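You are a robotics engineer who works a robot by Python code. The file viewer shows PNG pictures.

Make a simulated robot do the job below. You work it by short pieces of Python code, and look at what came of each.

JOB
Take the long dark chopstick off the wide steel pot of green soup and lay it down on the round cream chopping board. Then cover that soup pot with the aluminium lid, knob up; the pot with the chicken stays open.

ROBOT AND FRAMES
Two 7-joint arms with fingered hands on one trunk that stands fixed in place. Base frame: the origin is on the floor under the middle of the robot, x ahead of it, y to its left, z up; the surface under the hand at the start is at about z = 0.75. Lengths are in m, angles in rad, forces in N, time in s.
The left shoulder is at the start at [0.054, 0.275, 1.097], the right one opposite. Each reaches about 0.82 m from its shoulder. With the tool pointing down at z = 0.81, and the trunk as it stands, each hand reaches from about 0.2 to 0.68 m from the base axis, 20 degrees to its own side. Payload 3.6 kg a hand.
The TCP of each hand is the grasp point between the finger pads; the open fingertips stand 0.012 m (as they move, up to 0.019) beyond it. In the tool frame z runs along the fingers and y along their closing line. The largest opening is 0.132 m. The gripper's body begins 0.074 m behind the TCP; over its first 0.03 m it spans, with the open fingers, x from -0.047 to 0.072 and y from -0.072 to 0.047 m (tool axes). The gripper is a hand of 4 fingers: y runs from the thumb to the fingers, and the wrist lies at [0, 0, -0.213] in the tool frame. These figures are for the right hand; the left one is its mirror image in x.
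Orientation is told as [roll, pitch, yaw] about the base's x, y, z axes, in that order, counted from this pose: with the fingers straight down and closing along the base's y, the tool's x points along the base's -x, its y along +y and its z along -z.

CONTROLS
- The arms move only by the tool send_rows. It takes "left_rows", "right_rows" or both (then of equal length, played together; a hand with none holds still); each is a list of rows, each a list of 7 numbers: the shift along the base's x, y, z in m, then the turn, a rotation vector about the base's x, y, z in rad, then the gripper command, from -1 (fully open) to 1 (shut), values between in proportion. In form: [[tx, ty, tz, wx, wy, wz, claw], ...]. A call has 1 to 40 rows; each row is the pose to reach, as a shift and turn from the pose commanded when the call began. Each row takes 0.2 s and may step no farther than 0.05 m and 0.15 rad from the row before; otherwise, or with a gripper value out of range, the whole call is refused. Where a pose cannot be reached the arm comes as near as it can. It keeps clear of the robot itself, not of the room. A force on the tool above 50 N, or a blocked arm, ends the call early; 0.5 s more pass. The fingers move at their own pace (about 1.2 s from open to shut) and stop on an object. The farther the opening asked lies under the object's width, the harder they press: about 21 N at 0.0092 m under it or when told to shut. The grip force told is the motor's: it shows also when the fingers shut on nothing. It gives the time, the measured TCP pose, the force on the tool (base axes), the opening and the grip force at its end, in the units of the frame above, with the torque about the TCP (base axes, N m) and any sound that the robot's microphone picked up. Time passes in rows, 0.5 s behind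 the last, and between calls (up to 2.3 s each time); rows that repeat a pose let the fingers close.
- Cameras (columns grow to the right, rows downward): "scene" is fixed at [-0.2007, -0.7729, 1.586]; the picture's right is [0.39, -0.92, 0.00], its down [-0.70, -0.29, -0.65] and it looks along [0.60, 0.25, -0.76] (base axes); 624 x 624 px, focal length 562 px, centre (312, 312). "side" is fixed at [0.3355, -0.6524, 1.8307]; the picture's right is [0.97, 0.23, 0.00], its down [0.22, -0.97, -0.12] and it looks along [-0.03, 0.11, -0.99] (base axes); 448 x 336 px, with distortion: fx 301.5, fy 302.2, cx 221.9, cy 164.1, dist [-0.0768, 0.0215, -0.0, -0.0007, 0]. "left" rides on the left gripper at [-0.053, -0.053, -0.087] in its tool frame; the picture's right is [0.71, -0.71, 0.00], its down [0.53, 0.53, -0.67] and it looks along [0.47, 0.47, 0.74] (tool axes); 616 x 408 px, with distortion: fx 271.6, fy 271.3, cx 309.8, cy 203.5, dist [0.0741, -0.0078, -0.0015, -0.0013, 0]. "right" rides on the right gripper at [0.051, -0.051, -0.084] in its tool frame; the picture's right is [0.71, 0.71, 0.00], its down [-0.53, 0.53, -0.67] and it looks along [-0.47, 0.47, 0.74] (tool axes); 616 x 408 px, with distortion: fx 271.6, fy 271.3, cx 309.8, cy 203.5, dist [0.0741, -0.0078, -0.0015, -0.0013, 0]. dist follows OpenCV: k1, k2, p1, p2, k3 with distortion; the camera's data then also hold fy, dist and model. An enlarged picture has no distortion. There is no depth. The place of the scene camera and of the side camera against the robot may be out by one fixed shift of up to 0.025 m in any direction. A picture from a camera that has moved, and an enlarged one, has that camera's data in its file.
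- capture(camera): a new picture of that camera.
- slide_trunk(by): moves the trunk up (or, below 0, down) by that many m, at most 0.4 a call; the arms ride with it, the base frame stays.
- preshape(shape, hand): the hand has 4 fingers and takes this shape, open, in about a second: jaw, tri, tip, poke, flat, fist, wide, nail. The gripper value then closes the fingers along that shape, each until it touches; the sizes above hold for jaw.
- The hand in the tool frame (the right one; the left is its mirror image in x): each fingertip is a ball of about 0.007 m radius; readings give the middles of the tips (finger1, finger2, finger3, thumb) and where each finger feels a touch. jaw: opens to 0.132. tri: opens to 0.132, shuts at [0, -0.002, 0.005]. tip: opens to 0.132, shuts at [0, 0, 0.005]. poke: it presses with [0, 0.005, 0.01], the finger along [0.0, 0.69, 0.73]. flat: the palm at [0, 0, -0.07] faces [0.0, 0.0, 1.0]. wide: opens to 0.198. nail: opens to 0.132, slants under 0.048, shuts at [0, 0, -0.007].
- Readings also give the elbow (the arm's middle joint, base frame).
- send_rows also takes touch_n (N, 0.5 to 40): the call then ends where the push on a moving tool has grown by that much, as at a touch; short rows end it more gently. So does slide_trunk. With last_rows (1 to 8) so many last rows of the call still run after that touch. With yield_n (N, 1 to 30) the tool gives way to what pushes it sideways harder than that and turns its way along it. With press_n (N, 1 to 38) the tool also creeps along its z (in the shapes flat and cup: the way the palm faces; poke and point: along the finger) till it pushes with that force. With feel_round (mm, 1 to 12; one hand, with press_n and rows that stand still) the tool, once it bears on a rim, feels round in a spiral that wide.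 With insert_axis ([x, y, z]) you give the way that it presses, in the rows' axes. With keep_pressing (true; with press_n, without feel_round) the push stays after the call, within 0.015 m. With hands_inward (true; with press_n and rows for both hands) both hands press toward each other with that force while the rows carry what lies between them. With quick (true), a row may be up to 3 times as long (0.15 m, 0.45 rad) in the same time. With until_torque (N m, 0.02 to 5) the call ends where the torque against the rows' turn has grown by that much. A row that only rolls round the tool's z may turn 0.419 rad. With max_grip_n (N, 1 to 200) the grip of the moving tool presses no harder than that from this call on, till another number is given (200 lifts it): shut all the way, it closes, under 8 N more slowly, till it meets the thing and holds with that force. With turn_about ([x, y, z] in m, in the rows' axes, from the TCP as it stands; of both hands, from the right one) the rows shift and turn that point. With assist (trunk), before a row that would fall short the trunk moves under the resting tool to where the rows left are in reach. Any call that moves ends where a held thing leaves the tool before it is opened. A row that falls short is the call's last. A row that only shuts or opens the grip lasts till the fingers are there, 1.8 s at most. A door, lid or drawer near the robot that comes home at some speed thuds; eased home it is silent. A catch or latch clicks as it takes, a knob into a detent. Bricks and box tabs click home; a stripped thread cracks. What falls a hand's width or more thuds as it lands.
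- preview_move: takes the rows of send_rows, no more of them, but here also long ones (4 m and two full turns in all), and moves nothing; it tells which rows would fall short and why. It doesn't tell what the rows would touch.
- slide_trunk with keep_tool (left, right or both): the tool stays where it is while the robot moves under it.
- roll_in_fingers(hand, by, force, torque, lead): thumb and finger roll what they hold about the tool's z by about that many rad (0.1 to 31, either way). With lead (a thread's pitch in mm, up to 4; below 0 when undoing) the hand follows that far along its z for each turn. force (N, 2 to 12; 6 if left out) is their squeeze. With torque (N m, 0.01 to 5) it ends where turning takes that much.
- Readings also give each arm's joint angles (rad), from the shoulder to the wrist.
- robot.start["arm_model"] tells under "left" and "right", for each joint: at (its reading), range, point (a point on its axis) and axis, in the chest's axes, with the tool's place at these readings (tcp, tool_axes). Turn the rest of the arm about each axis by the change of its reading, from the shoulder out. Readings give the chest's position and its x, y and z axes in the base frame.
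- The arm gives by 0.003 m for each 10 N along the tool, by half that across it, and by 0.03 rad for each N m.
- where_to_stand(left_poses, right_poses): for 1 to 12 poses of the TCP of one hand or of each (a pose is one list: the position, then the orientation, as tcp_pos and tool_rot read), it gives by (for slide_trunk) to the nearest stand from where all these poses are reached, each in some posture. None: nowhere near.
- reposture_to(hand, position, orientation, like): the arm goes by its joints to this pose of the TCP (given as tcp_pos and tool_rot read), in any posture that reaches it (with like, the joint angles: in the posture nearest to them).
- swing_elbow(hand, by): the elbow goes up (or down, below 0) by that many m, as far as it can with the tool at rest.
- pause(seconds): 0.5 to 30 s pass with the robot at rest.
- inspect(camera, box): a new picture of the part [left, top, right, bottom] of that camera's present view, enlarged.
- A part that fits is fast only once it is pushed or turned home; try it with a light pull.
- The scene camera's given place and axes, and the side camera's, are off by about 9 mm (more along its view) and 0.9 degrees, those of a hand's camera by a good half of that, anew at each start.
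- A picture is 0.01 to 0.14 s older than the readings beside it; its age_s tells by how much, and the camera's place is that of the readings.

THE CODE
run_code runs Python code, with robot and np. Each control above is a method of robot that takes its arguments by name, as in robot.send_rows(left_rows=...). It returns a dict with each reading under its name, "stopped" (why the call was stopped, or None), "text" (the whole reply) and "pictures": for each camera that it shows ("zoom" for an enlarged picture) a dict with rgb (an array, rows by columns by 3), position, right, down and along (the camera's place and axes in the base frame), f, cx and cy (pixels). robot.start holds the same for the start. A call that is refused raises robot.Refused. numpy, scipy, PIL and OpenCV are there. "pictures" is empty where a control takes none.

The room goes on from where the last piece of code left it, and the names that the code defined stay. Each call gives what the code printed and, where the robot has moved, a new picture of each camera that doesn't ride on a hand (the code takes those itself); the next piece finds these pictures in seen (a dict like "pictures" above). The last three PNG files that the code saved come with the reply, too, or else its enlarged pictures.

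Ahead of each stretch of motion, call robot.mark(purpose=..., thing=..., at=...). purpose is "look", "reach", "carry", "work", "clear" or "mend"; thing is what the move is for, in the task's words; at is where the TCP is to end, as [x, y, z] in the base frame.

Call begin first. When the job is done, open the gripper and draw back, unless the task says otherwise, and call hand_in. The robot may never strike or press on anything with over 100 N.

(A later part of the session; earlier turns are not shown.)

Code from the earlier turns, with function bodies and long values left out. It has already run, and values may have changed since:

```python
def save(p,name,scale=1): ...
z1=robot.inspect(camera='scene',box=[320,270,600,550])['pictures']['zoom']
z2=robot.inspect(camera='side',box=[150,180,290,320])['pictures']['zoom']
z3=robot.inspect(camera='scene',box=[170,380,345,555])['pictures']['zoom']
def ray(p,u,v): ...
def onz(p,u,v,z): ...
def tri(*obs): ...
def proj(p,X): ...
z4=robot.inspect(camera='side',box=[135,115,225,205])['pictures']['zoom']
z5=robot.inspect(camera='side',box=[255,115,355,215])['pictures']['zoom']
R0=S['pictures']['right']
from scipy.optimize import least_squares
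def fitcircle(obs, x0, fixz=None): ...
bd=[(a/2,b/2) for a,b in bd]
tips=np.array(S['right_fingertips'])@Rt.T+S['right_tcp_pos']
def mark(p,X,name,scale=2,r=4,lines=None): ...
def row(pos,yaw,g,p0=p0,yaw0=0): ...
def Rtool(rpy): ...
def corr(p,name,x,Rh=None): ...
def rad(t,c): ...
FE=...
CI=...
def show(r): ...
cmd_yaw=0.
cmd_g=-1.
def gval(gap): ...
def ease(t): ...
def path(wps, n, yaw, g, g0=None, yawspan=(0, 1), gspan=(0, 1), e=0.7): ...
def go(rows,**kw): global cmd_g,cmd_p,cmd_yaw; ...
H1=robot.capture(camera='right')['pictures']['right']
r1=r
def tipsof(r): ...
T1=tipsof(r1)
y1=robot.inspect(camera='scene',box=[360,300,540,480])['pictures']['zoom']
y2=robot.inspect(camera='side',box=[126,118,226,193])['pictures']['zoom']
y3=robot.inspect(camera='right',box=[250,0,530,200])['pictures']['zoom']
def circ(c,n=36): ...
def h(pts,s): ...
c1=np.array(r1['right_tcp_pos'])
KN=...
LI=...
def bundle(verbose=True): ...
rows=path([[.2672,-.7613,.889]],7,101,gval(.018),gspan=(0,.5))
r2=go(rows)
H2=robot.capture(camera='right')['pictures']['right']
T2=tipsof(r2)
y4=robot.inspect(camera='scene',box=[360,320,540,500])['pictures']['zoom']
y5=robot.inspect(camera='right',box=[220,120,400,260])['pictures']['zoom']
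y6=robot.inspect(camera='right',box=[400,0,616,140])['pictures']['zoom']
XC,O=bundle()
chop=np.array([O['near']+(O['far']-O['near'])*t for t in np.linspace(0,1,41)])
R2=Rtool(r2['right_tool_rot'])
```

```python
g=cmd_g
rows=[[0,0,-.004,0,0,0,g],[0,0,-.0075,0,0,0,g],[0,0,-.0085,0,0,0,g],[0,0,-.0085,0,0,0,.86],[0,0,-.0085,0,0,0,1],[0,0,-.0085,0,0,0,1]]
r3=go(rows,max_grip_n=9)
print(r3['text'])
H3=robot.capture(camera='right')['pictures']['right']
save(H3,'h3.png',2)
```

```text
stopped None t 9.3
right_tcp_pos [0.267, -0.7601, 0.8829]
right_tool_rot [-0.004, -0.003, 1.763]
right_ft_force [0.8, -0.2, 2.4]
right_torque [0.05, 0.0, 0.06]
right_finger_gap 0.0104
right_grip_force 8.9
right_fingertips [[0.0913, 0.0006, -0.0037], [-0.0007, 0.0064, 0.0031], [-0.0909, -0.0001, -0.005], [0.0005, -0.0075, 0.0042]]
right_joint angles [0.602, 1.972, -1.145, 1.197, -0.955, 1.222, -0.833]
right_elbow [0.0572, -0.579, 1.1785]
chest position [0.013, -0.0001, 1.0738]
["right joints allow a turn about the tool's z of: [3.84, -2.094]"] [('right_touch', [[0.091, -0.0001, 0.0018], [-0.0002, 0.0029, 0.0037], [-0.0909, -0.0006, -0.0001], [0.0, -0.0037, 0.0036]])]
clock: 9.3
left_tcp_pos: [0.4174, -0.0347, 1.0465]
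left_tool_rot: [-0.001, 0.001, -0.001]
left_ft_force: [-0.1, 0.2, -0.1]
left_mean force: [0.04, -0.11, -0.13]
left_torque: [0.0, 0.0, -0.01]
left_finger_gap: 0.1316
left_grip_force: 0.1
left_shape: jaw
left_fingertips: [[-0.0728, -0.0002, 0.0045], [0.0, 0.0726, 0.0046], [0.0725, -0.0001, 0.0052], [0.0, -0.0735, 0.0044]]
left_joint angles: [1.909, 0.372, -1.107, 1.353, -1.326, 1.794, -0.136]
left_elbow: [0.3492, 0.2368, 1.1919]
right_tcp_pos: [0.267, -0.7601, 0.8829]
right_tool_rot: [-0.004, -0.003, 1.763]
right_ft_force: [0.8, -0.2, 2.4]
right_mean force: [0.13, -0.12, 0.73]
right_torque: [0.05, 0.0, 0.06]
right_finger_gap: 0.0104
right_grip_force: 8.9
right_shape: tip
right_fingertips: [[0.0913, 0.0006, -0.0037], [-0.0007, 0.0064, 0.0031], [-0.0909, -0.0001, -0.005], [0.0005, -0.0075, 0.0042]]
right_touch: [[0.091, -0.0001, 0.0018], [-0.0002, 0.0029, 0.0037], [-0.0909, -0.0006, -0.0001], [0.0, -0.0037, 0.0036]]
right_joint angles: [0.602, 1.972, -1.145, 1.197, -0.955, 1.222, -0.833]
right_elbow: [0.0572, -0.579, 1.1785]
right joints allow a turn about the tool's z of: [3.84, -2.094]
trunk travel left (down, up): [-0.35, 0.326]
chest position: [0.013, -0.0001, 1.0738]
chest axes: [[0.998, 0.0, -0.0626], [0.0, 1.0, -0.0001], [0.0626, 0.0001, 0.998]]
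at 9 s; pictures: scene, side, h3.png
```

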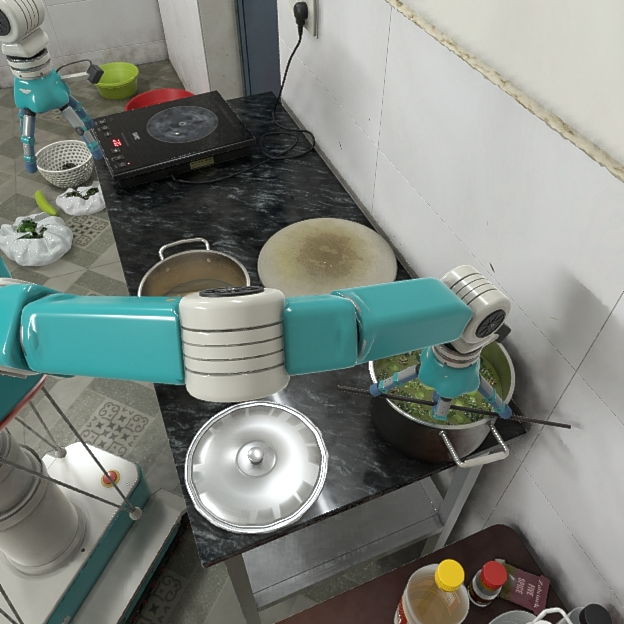

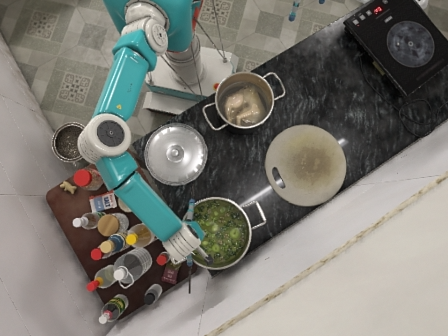

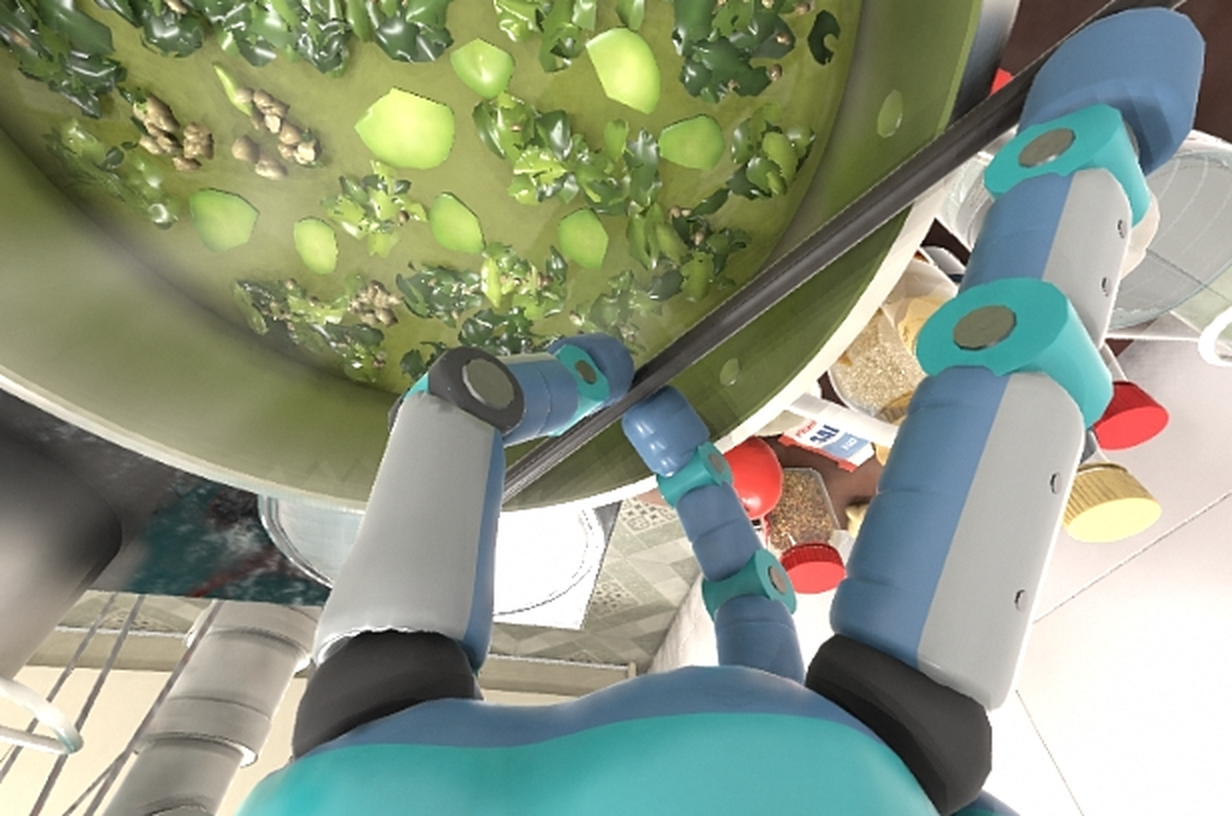

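```python
q2=corr(z2,'side',XC);q1=corr(z1,'scene',XC)
hc=[tri((q2,305,52),(q1,149,71))[0],tri((q2,330,98),(q1,231,57))[0]];print('soup handle corners',hc)
qs=corr(seen['side'],'side',XC);qc=corr(seen['scene'],'scene',XC)
print('chicken pot',onz(qs,244,100,.87),onz(qs,274,100,.87),tri((qs,274,73),(qc,160,248)),tri((qs,284,93),(qc,205,240)))
print('board',fitcircle([(corr(z5,'side',XC),bd)],[.6,-.5,.76,.14],O['speck'][2]))
print('back edge',onz(corr(z5,'side',XC),450/2,663/2,.76),onz(corr(z5,'side',XC),895/2,372/2,.76))
cmd_p=np.array([.267,-.7605,.882])
rows=path([[.267,-.757,.925],[.34,-.675,.955],[.52,-.515,.94],[.597,-.457,.875],[.602,-.453,.785]],23,46,1,yawspan=(.12,.72))
for w in rows:
    p=cmd_p+w[:3];a=np.radians(cmd_yaw)+w[5];d=np.array([np.cos(a),np.sin(a),0]);f=p-.183*d-[0,0,.004];n=p+.147*d
    print(p,round(np.degrees(a)),'far',f,'wall %.3f'%((f[1]-f[0]+1.2665)/1.414),'handle %.3f'%min(np.linalg.norm(f-c) for c in hc))
print(robot.preview_move(right_rows=rows+[list(np.array(rows[-1])+[0,0,-.02,0,0,0,0])])['text'])
```

```text
soup handle corners [array([ 0.4392, -0.6297,  0.8669]), array([ 0.4857, -0.6825,  0.8582])]
chicken pot [ 0.3367 -0.3158  0.87  ] [ 0.432  -0.2939  0.87  ] (array([ 0.4144, -0.1963,  0.86  ]), [0.002, 0.002]) (array([ 0.4604, -0.2633,  0.8662]), [0.0016, 0.0016])
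board (array([ 0.6024, -0.4591,  0.7566,  0.1458]), np.float64(0.0008455093625995548))
back edge [ 0.6339 -0.6327  0.76  ] [ 0.8381 -0.4293  0.76  ]
max step 0.03755258618314616 0.08337677484903966
[ 0.267  -0.7602  0.8944] 101 far [ 0.3019 -0.9399  0.8904] wall 0.017 handle 0.318
[ 0.267  -0.7591  0.9109] 101 far [ 0.3019 -0.9388  0.9069] wall 0.018 handle 0.319
[ 0.267  -0.757   0.9251] 100 far [ 0.3001 -0.937   0.9211] wall 0.021 handle 0.321
[ 0.2719 -0.7493  0.9346] 98 far [ 0.2959 -0.9307  0.9306] wall 0.028 handle 0.321
[ 0.2867 -0.7319  0.9437] 94 far [ 0.2998 -0.9144  0.9397] wall 0.037 handle 0.308
[ 0.3093 -0.7071  0.951 ] 90 far [ 0.3099 -0.8901  0.947 ] wall 0.047 handle 0.286
[ 0.3343 -0.6809  0.9548] 86 far [ 0.3212 -0.8634  0.9508] wall 0.058 handle 0.261
[ 0.3569 -0.6581  0.9548] 81 far [ 0.3294 -0.8391  0.9508] wall 0.069 handle 0.240
[ 0.3815 -0.6346  0.9541] 77 far [ 0.3393 -0.8126  0.9501] wall 0.081 handle 0.216
[ 0.4078 -0.6104  0.9528] 72 far [ 0.3509 -0.7843  0.9488] wall 0.093 handle 0.192
[ 0.435  -0.5862  0.9508] 67 far [ 0.3639 -0.7548  0.9468] wall 0.105 handle 0.166
[ 0.4624 -0.5626  0.9481] 63 far [ 0.378  -0.725   0.9441] wall 0.116 handle 0.137
[ 0.4891 -0.5402  0.9448] 58 far [ 0.3925 -0.6957  0.9408] wall 0.126 handle 0.110
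[ 0.5142 -0.5197  0.941 ] 54 far [ 0.4069 -0.6679  0.937 ] wall 0.136 handle 0.086
[ 0.5398 -0.4996  0.9333] 51 far [ 0.4234 -0.6408  0.9293] wall 0.143 handle 0.065
[ 0.5667 -0.4794  0.9166] 47 far [ 0.4429 -0.6142  0.9126] wall 0.148 handle 0.048
[ 0.5875 -0.4641  0.8959] 46 far [ 0.4603 -0.5957  0.8919] wall 0.149 handle 0.047
[ 0.5969 -0.457   0.8754] 46 far [ 0.4698 -0.5887  0.8714] wall 0.147 handle 0.051
[ 0.5992 -0.4552  0.8548] 46 far [ 0.4721 -0.5869  0.8508] wall 0.147 handle 0.056
[ 0.6007 -0.454   0.8335] 46 far [ 0.4736 -0.5857  0.8295] wall 0.147 handle 0.067
[ 0.6016 -0.4534  0.8136] 46 far [ 0.4744 -0.585   0.8096] wall 0.146 handle 0.081
[ 0.6019 -0.4531  0.797 ] 46 far [ 0.4748 -0.5847  0.793 ] wall 0.146 handle 0.094
[ 0.602 -0.453  0.785] 46 far [ 0.4749 -0.5846  0.781 ] wall 0.146 handle 0.103
every row is in reach
right fingertips at the last pose, as now bent (base frame): [[0.538, -0.519, 0.768], [0.596, -0.449, 0.761], [0.665, -0.388, 0.769], [0.607, -0.459, 0.76]]
at 9 s; pictures: scene, side
```

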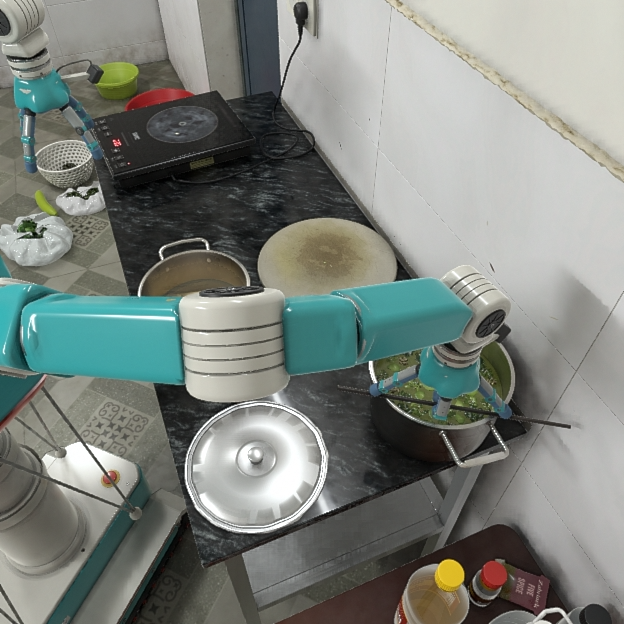

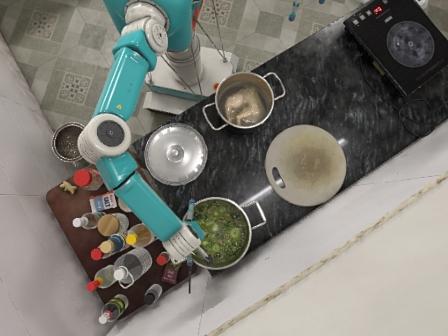

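```python
robot.mark(purpose='carry',thing='long dark chopstick',at=[0.604,-0.452,0.771])
rows=path([[.267,-.757,.925],[.34,-.675,.957],[.52,-.515,.945],[.598,-.456,.88],[.604,-.452,.785]],23,46,1,yawspan=(.12,.72))
t=robot.preview_move(right_rows=rows+[list(np.array(rows[-1])+[0,0,-.02,0,0,0,0])])['text'];print(t)
if 'every row' in t:
    r4=go(rows)
    H4=robot.capture(camera='right')['pictures']['right']; save(H4,'h4.png',2)
```

```text
max step 0.038096100773656924 0.08337677484903966
every row is in reach
right fingertips at the last pose, as now bent (base frame): [[0.54, -0.518, 0.768], [0.598, -0.448, 0.761], [0.667, -0.387, 0.769], [0.609, -0.458, 0.76]]
stopped stopped in row 4 (right hand): the held thing left the tool; the commanded pose is now the measured one t 10.5
right_tcp_pos [0.2664, -0.7606, 0.9057]
right_tool_rot [-0.003, -0.002, 1.763]
right_ft_force [0.2, 0.0, -0.1]
right_torque [-0.05, 0.02, 0.0]
right_finger_gap 0.0001
right_grip_force 5.3
right_fingertips [[0.0955, 0.0002, -0.008], [-0.0002, 0.0059, 0.0046], [-0.0947, 0.0006, -0.0098], [-0.0004, -0.0061, 0.0053]]
right_joint angles [0.614, 2.0, -1.112, 1.196, -0.963, 1.276, -0.829]
right_elbow [0.0561, -0.5737, 1.1857]
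chest position [0.0131, -0.0003, 1.0738]
["right joints allow a turn about the tool's z of: [3.84, -2.094]", 'stopped in row 4 (right hand): the held thing left the tool; the commanded pose is now the measured one'] []
at 10 s; pictures: scene, side, h4.png
```

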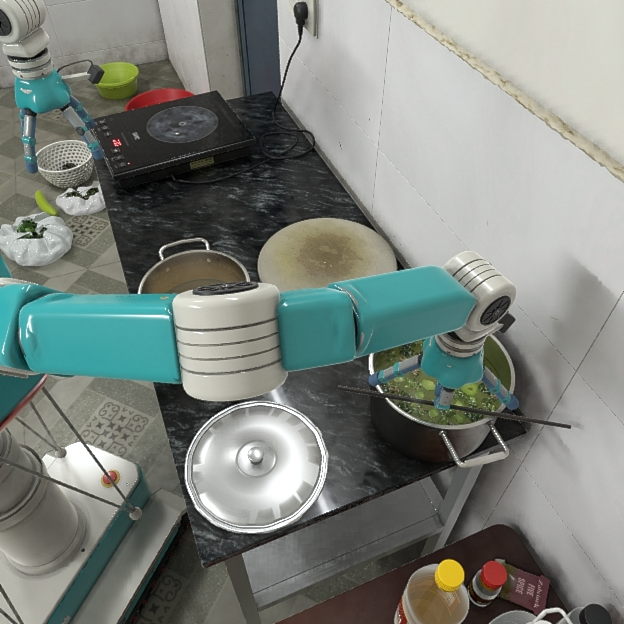

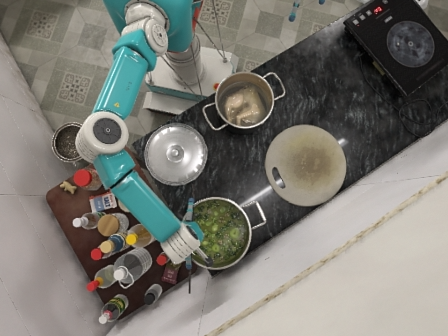

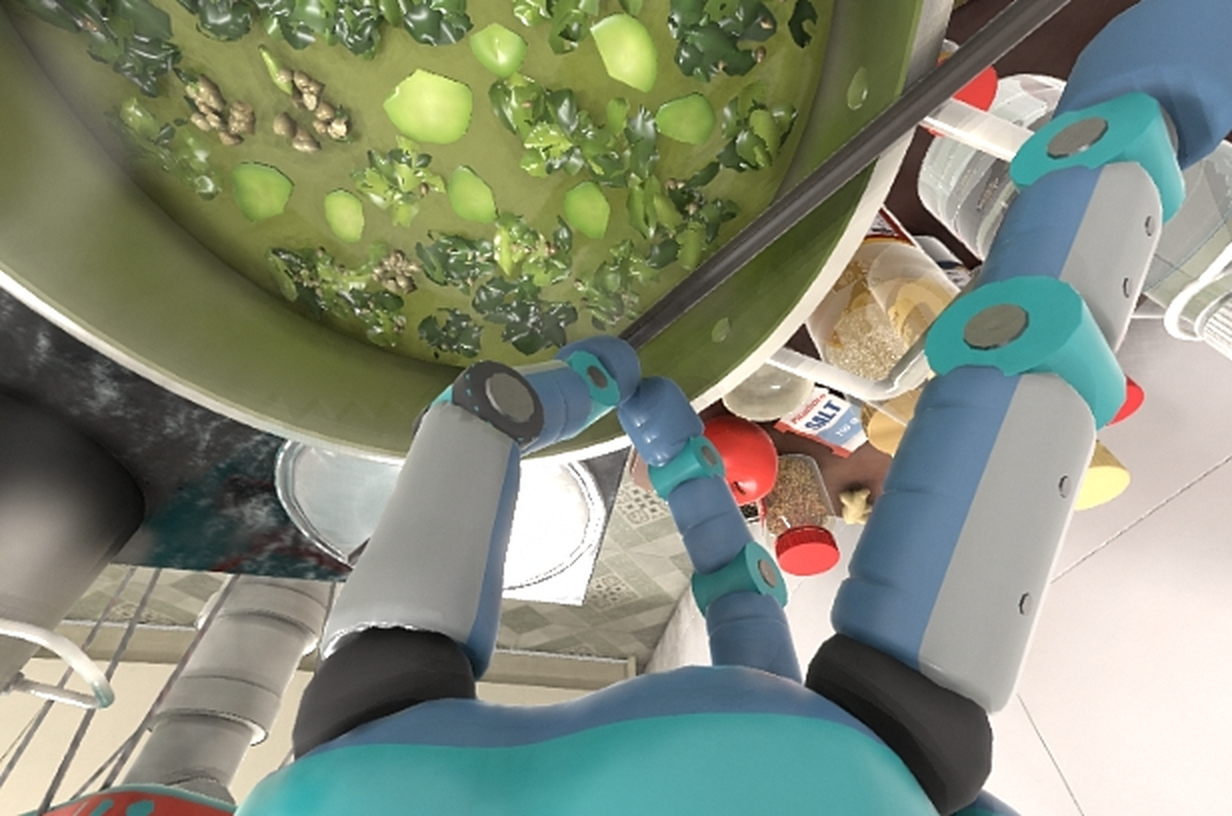

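```python
w1=robot.inspect(camera='scene',box=[320,270,600,550])['pictures']['zoom']
w2=robot.inspect(camera='side',box=[150,180,290,320])['pictures']['zoom']
w3=robot.inspect(camera='right',box=[290,0,560,180])['pictures']['zoom']
mark(corr(w1,'scene',XC),chop[[0,10,20,30,40]],'w1.png',2);mark(corr(w2,'side',XC),chop[[0,10,20,30,40]],'w2.png',2.5);mark(corr(w3,'hand',XC),chop,'w3.png',2)
```

```text
at 10 s; pictures: w1.png, w2.png, w3.png
```

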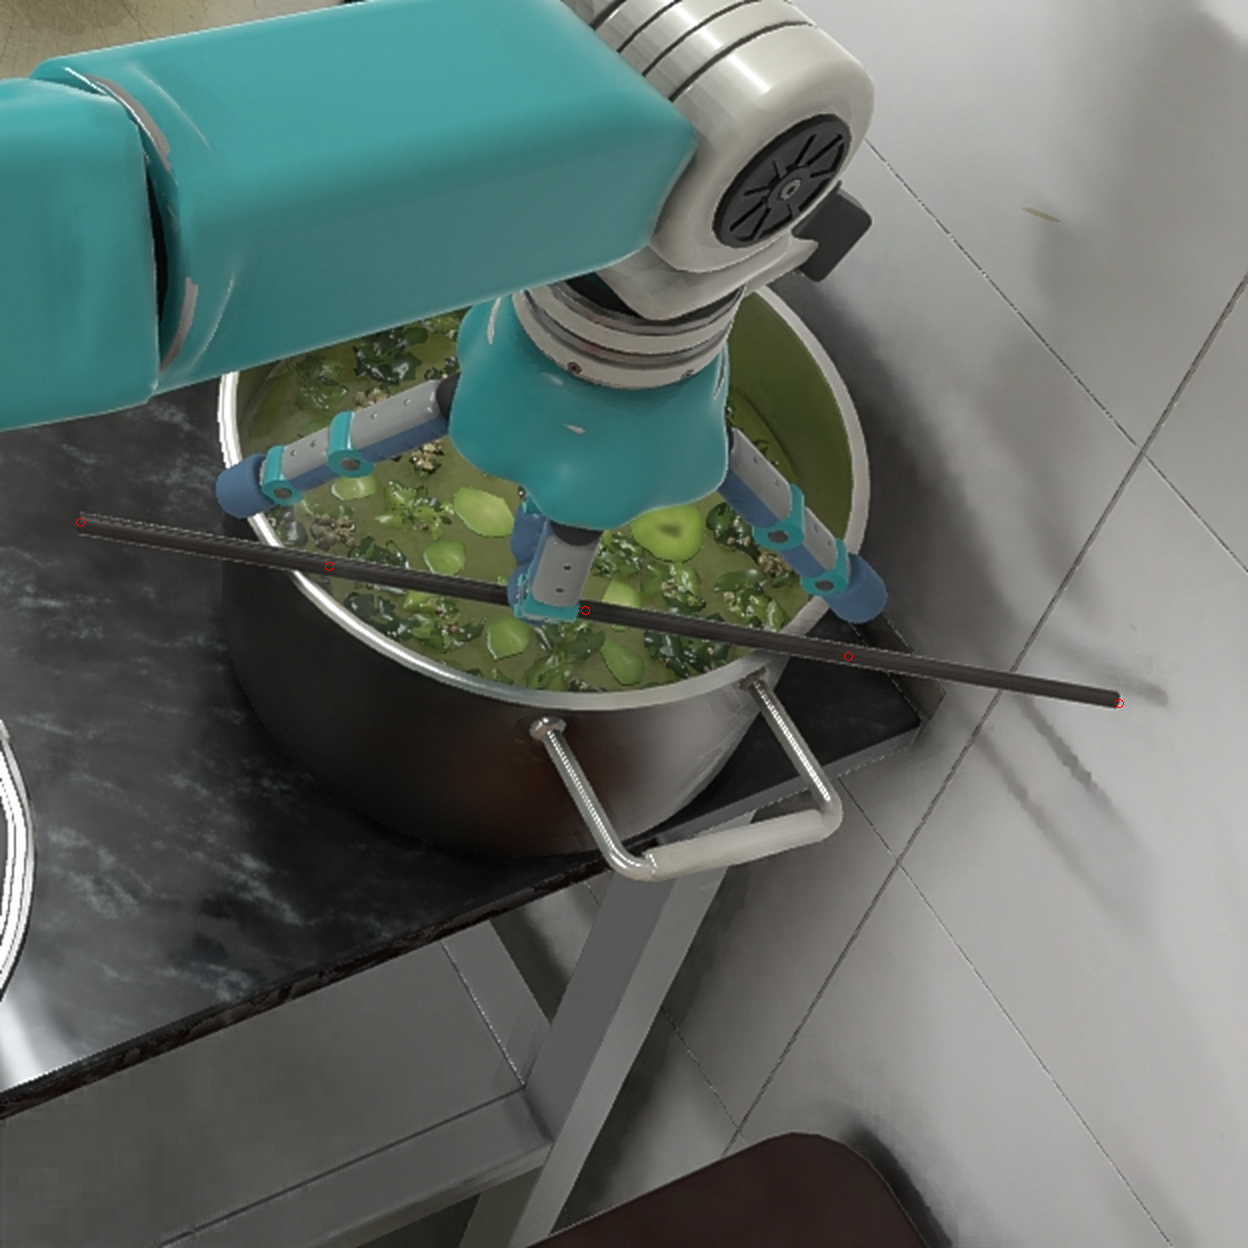

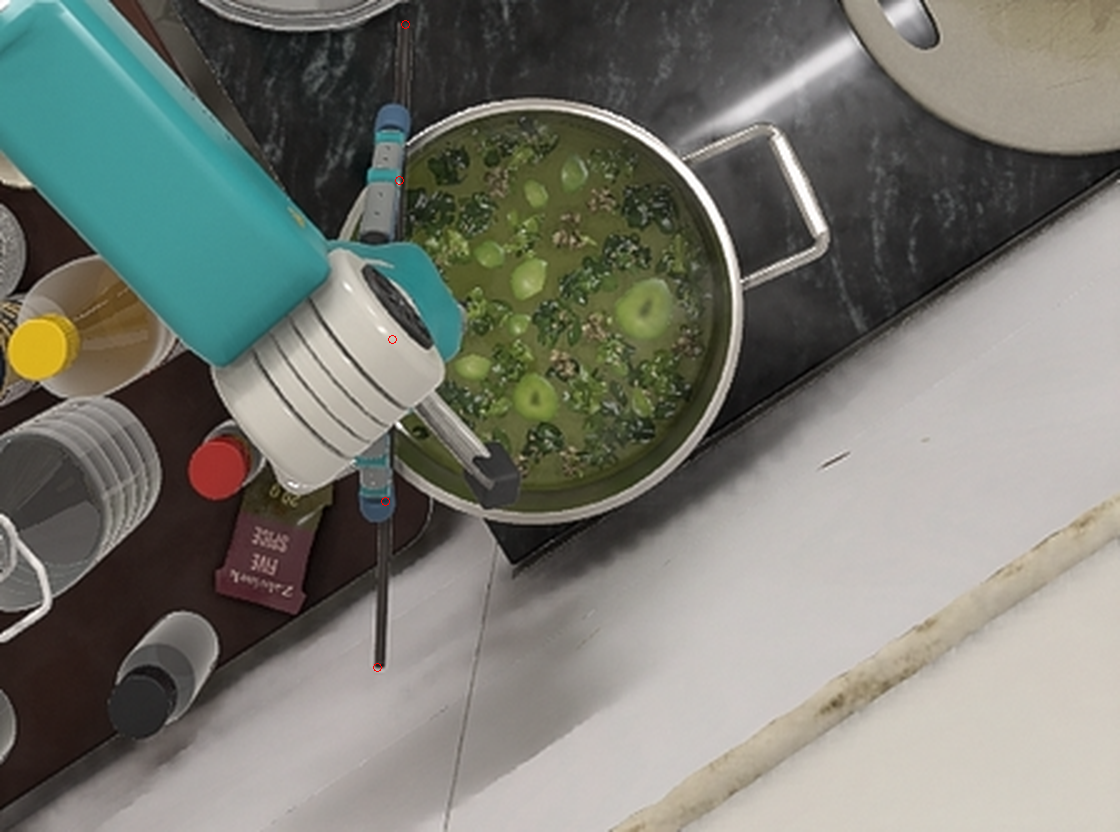

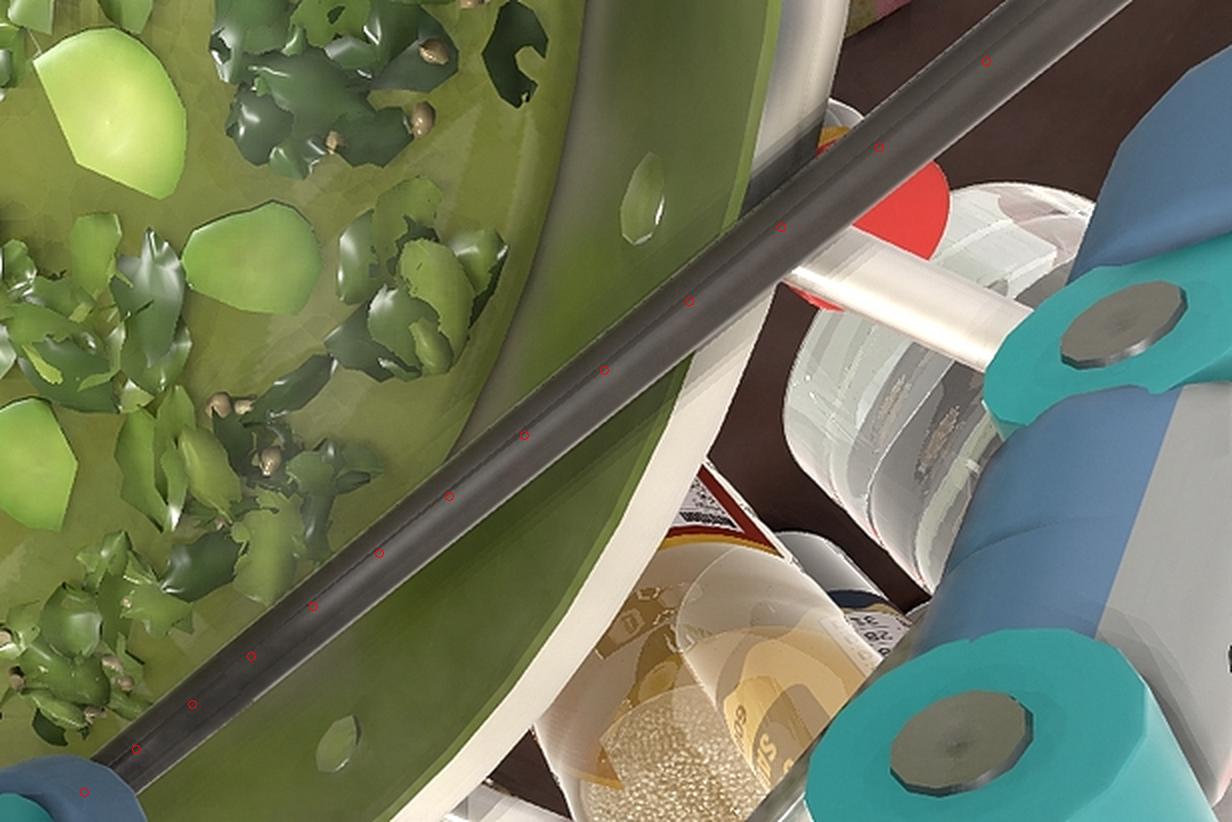

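```python
robot.mark(purpose='mend',thing='long dark chopstick',at=[0.2687,-0.7653,0.8805])
r=robot.preshape(shape='jaw',hand='right');show(r)
cmd_p=np.array(r['right_tcp_pos']);cmd_yaw=np.degrees(r['right_tool_rot'][2]);cmd_g=-1
tgt=np.array([.2688,-.7653,.8805])
rows=[]
n=7
for i in range(1,n+1):
    t=i/n
    rows.append([(tgt[0]-cmd_p[0])*t,(tgt[1]-cmd_p[1])*t,0,0,0,np.radians(56-cmd_yaw)*t,-1+(gval(.027)+1)*min(1,i/6)])
dz=tgt[2]-cmd_p[2]
for f in (.2,.5,.8,1): rows.append(rows[n-1][:2]+[dz*f]+rows[n-1][3:])
r5=go(rows,max_grip_n=5)
print(r5.get('right_touch'))
H5=robot.capture(camera='right')['pictures']['right']
mark(corr(H5,'hand',XC),tipsof(r5),'h5.png',2)
w4=robot.inspect(camera='scene',box=[385,345,505,465])['pictures']['zoom'];save(w4,'w4.png',1.5)
```

```text
stopped None t 11.4
right_tcp_pos [0.2663, -0.7606, 0.906]
right_tool_rot [-0.004, -0.002, 1.763]
right_ft_force [-0.6, -0.4, 0.7]
right_torque [-0.02, 0.0, 0.02]
right_finger_gap 0.125
right_grip_force 0.0
right_fingertips [[0.0745, -0.0002, 0.005], [-0.0001, 0.0675, 0.0069], [-0.0732, 0.0005, 0.005], [0.0001, -0.0692, 0.0071]]
right_joint angles [0.614, 2.0, -1.112, 1.196, -0.965, 1.276, -0.829]
right_elbow [0.0561, -0.5737, 1.1857]
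chest position [0.013, -0.0003, 1.0738]
[] []
stopped None t 14.0
right_tcp_pos [0.2698, -0.7636, 0.8799]
right_tool_rot [0.004, -0.001, 0.978]
right_ft_force [-1.1, -0.2, -0.2]
right_torque [0.0, -0.03, 0.01]
right_finger_gap 0.0277
right_grip_force 0.1
right_fingertips [[0.0189, -0.0001, 0.005], [-0.0003, 0.0193, 0.0047], [-0.0193, 0.0003, 0.0053], [-0.0002, -0.02, 0.0049]]
right_joint angles [0.555, 1.951, -1.089, 1.166, -0.967, 1.236, -0.051]
right_elbow [0.0646, -0.5799, 1.1724]
chest position [0.013, -0.0003, 1.0738]
["right joints allow a turn about the tool's z of: [2.967, -2.967]"] []
None
at 14 s; pictures: scene, side, h5.png, w4.png
```

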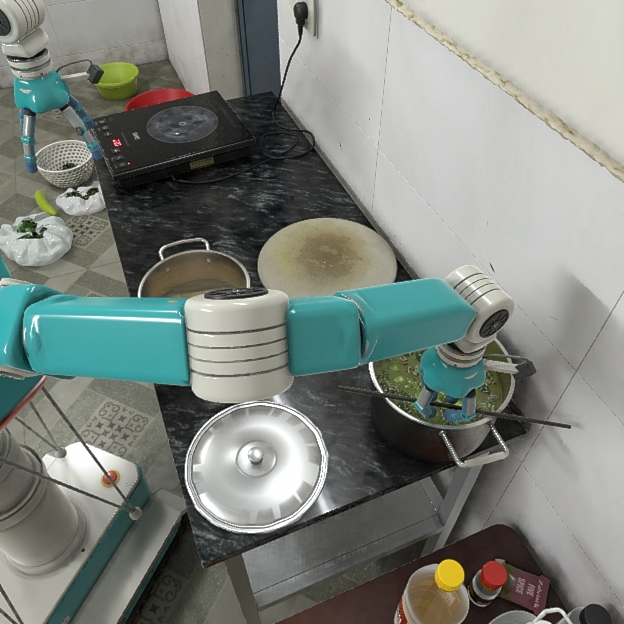

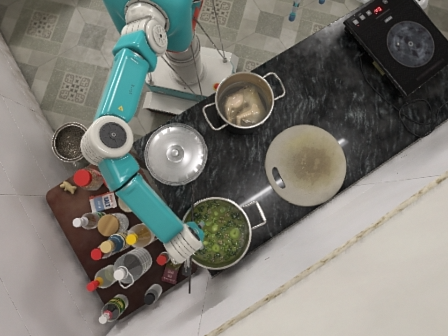

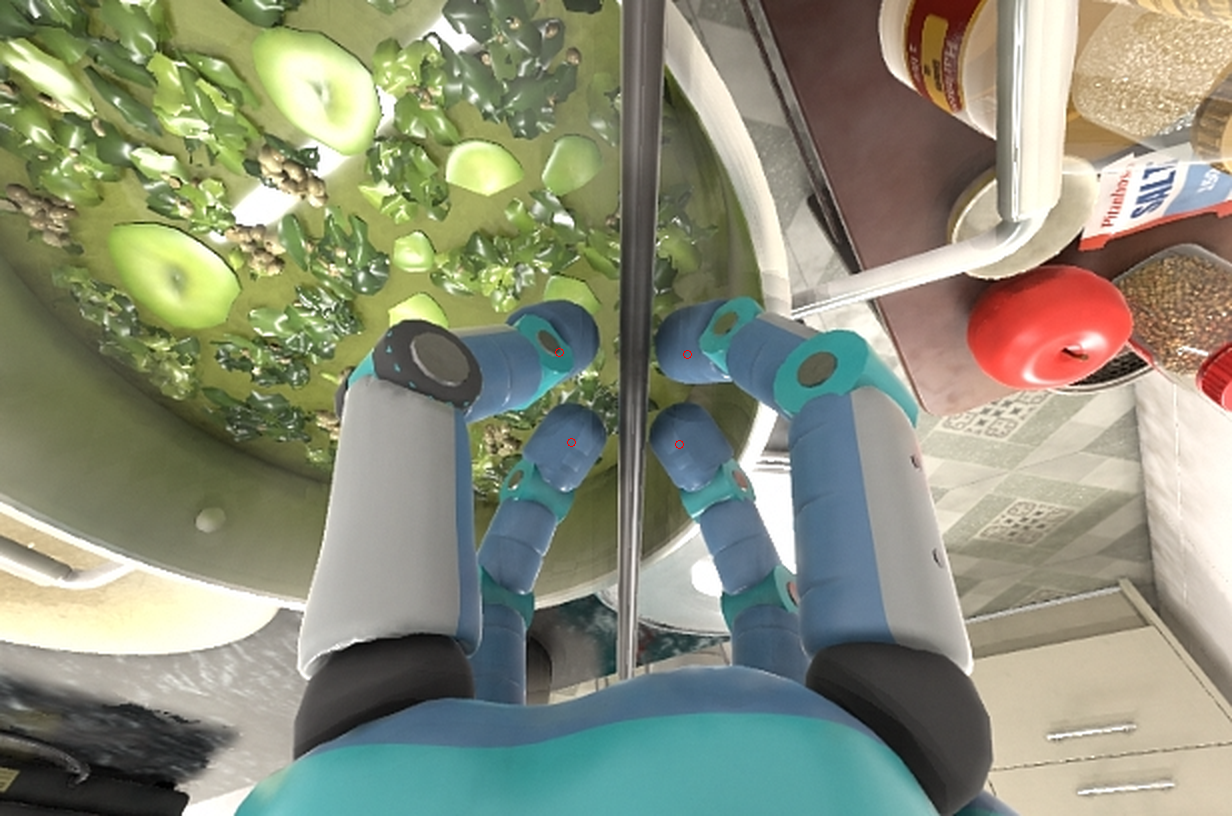

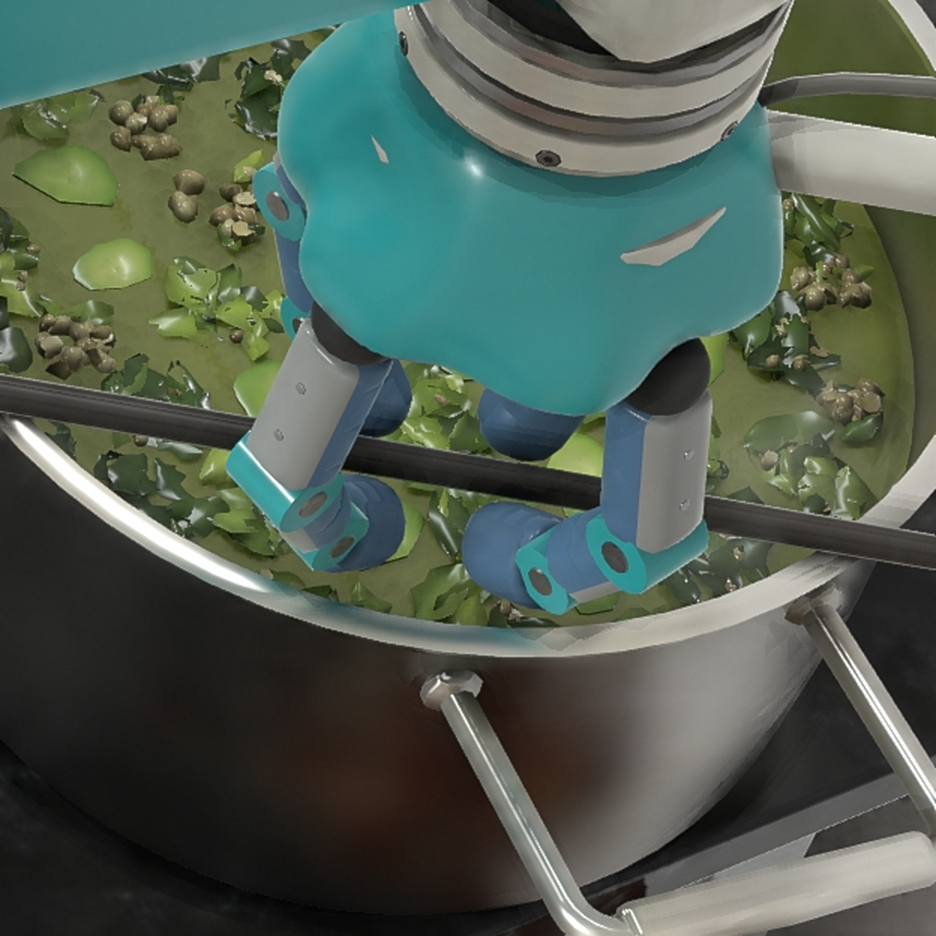

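```python
rows=[[-.001,-.0002,0,0,0,0,g_] for g_ in (.75,.9,1,1,1)]
r6=go(rows,max_grip_n=5)
print(r6.get('right_touch'),r6.get('right_mean force'))
H6=robot.capture(camera='right')['pictures']['right']
save(H6,'h6.png',2)
w4=robot.inspect(camera='scene',box=[385,345,505,465])['pictures']['zoom'];save(w4,'w4.png',1.5)
```

```text
stopped None t 16.0
right_tcp_pos [0.2687, -0.7648, 0.8808]
right_tool_rot [0.002, -0.001, 0.978]
right_ft_force [-1.0, -0.8, -0.1]
right_torque [0.02, 0.01, 0.02]
right_finger_gap 0.0012
right_grip_force 0.1
right_fingertips [[0.0073, 0.0, 0.0069], [-0.0004, 0.0091, 0.006], [-0.0086, 0.0011, 0.0057], [0.0002, -0.007, 0.0057]]
right_joint angles [0.553, 1.953, -1.091, 1.164, -0.962, 1.234, -0.058]
right_elbow [0.0621, -0.5799, 1.1736]
chest position [0.013, -0.0003, 1.0738]
["right joints allow a turn about the tool's z of: [2.967, -2.793]"] []
None [-0.01, -0.14, -0.06]
at 16 s; pictures: scene, side, h6.png, w4.png
```

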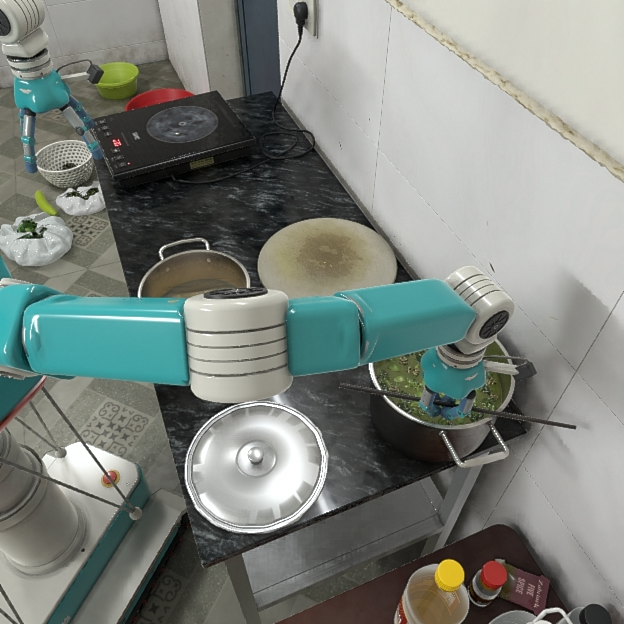

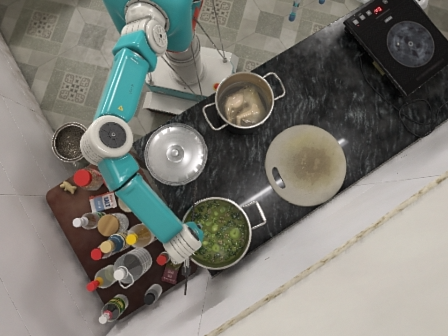

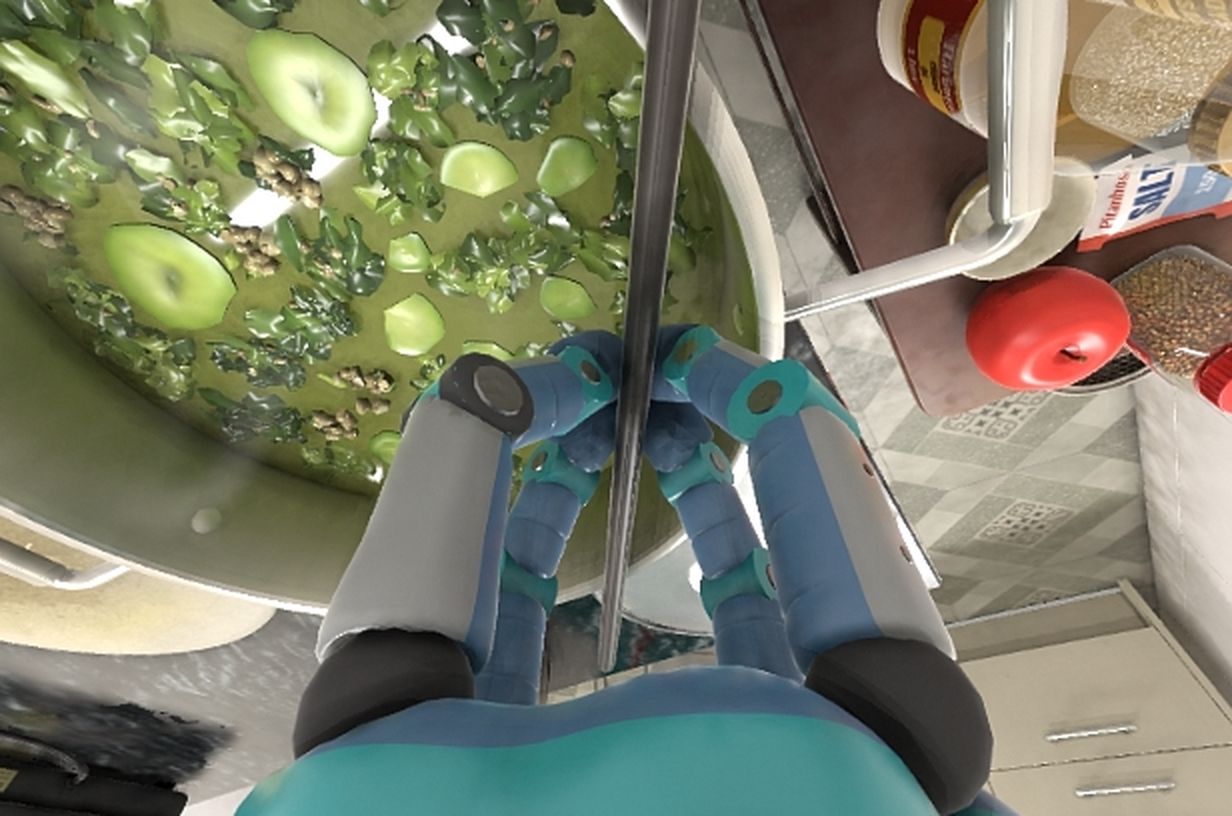

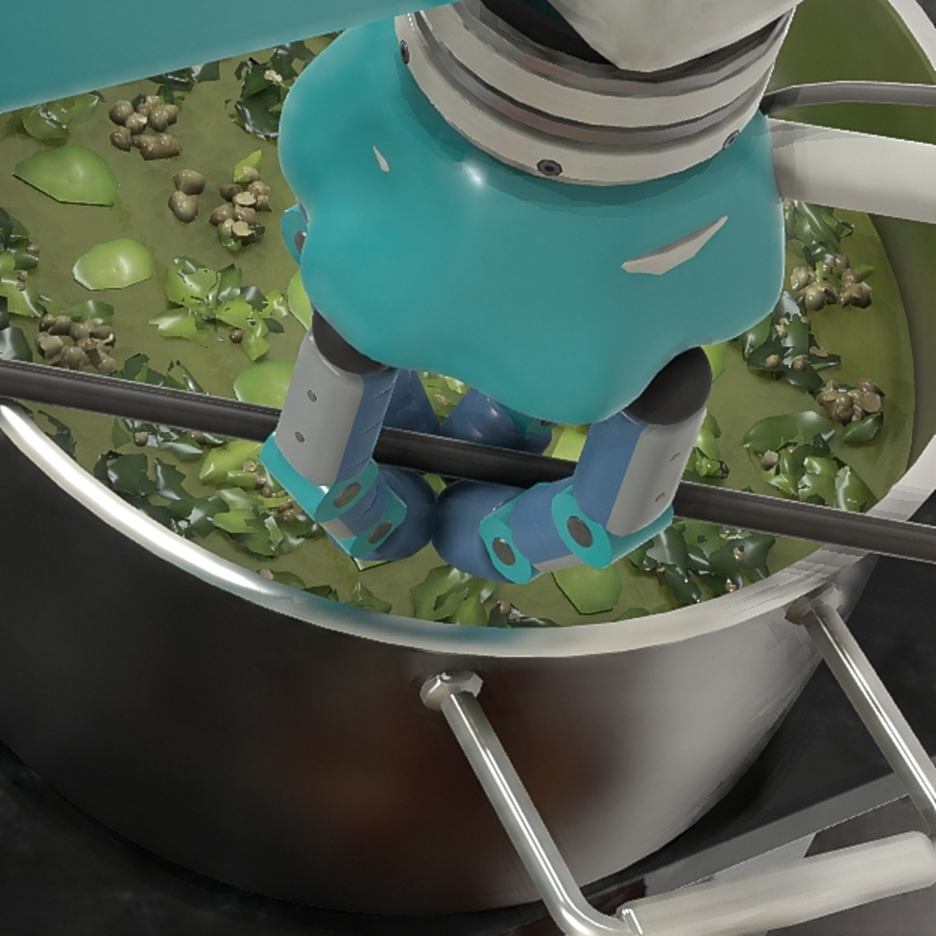

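```python
rr=robot.capture(camera='right');print(rr['text'])
w1=robot.inspect(camera='scene',box=[320,270,600,550])['pictures']['zoom']
w2=robot.inspect(camera='side',box=[150,180,290,320])['pictures']['zoom']
w3=robot.inspect(camera='right',box=[250,140,390,270])['pictures']['zoom']
mark(corr(w1,'scene',XC),chop[[0,10,20,30,40]],'w1.png',2);mark(corr(w2,'side',XC),chop[[0,10,20,30,40]],'w2.png',2.5);save(w3,'w3.png',2)
```

```text
taken
at 16 s; pictures: w1.png, w2.png, w3.png
```

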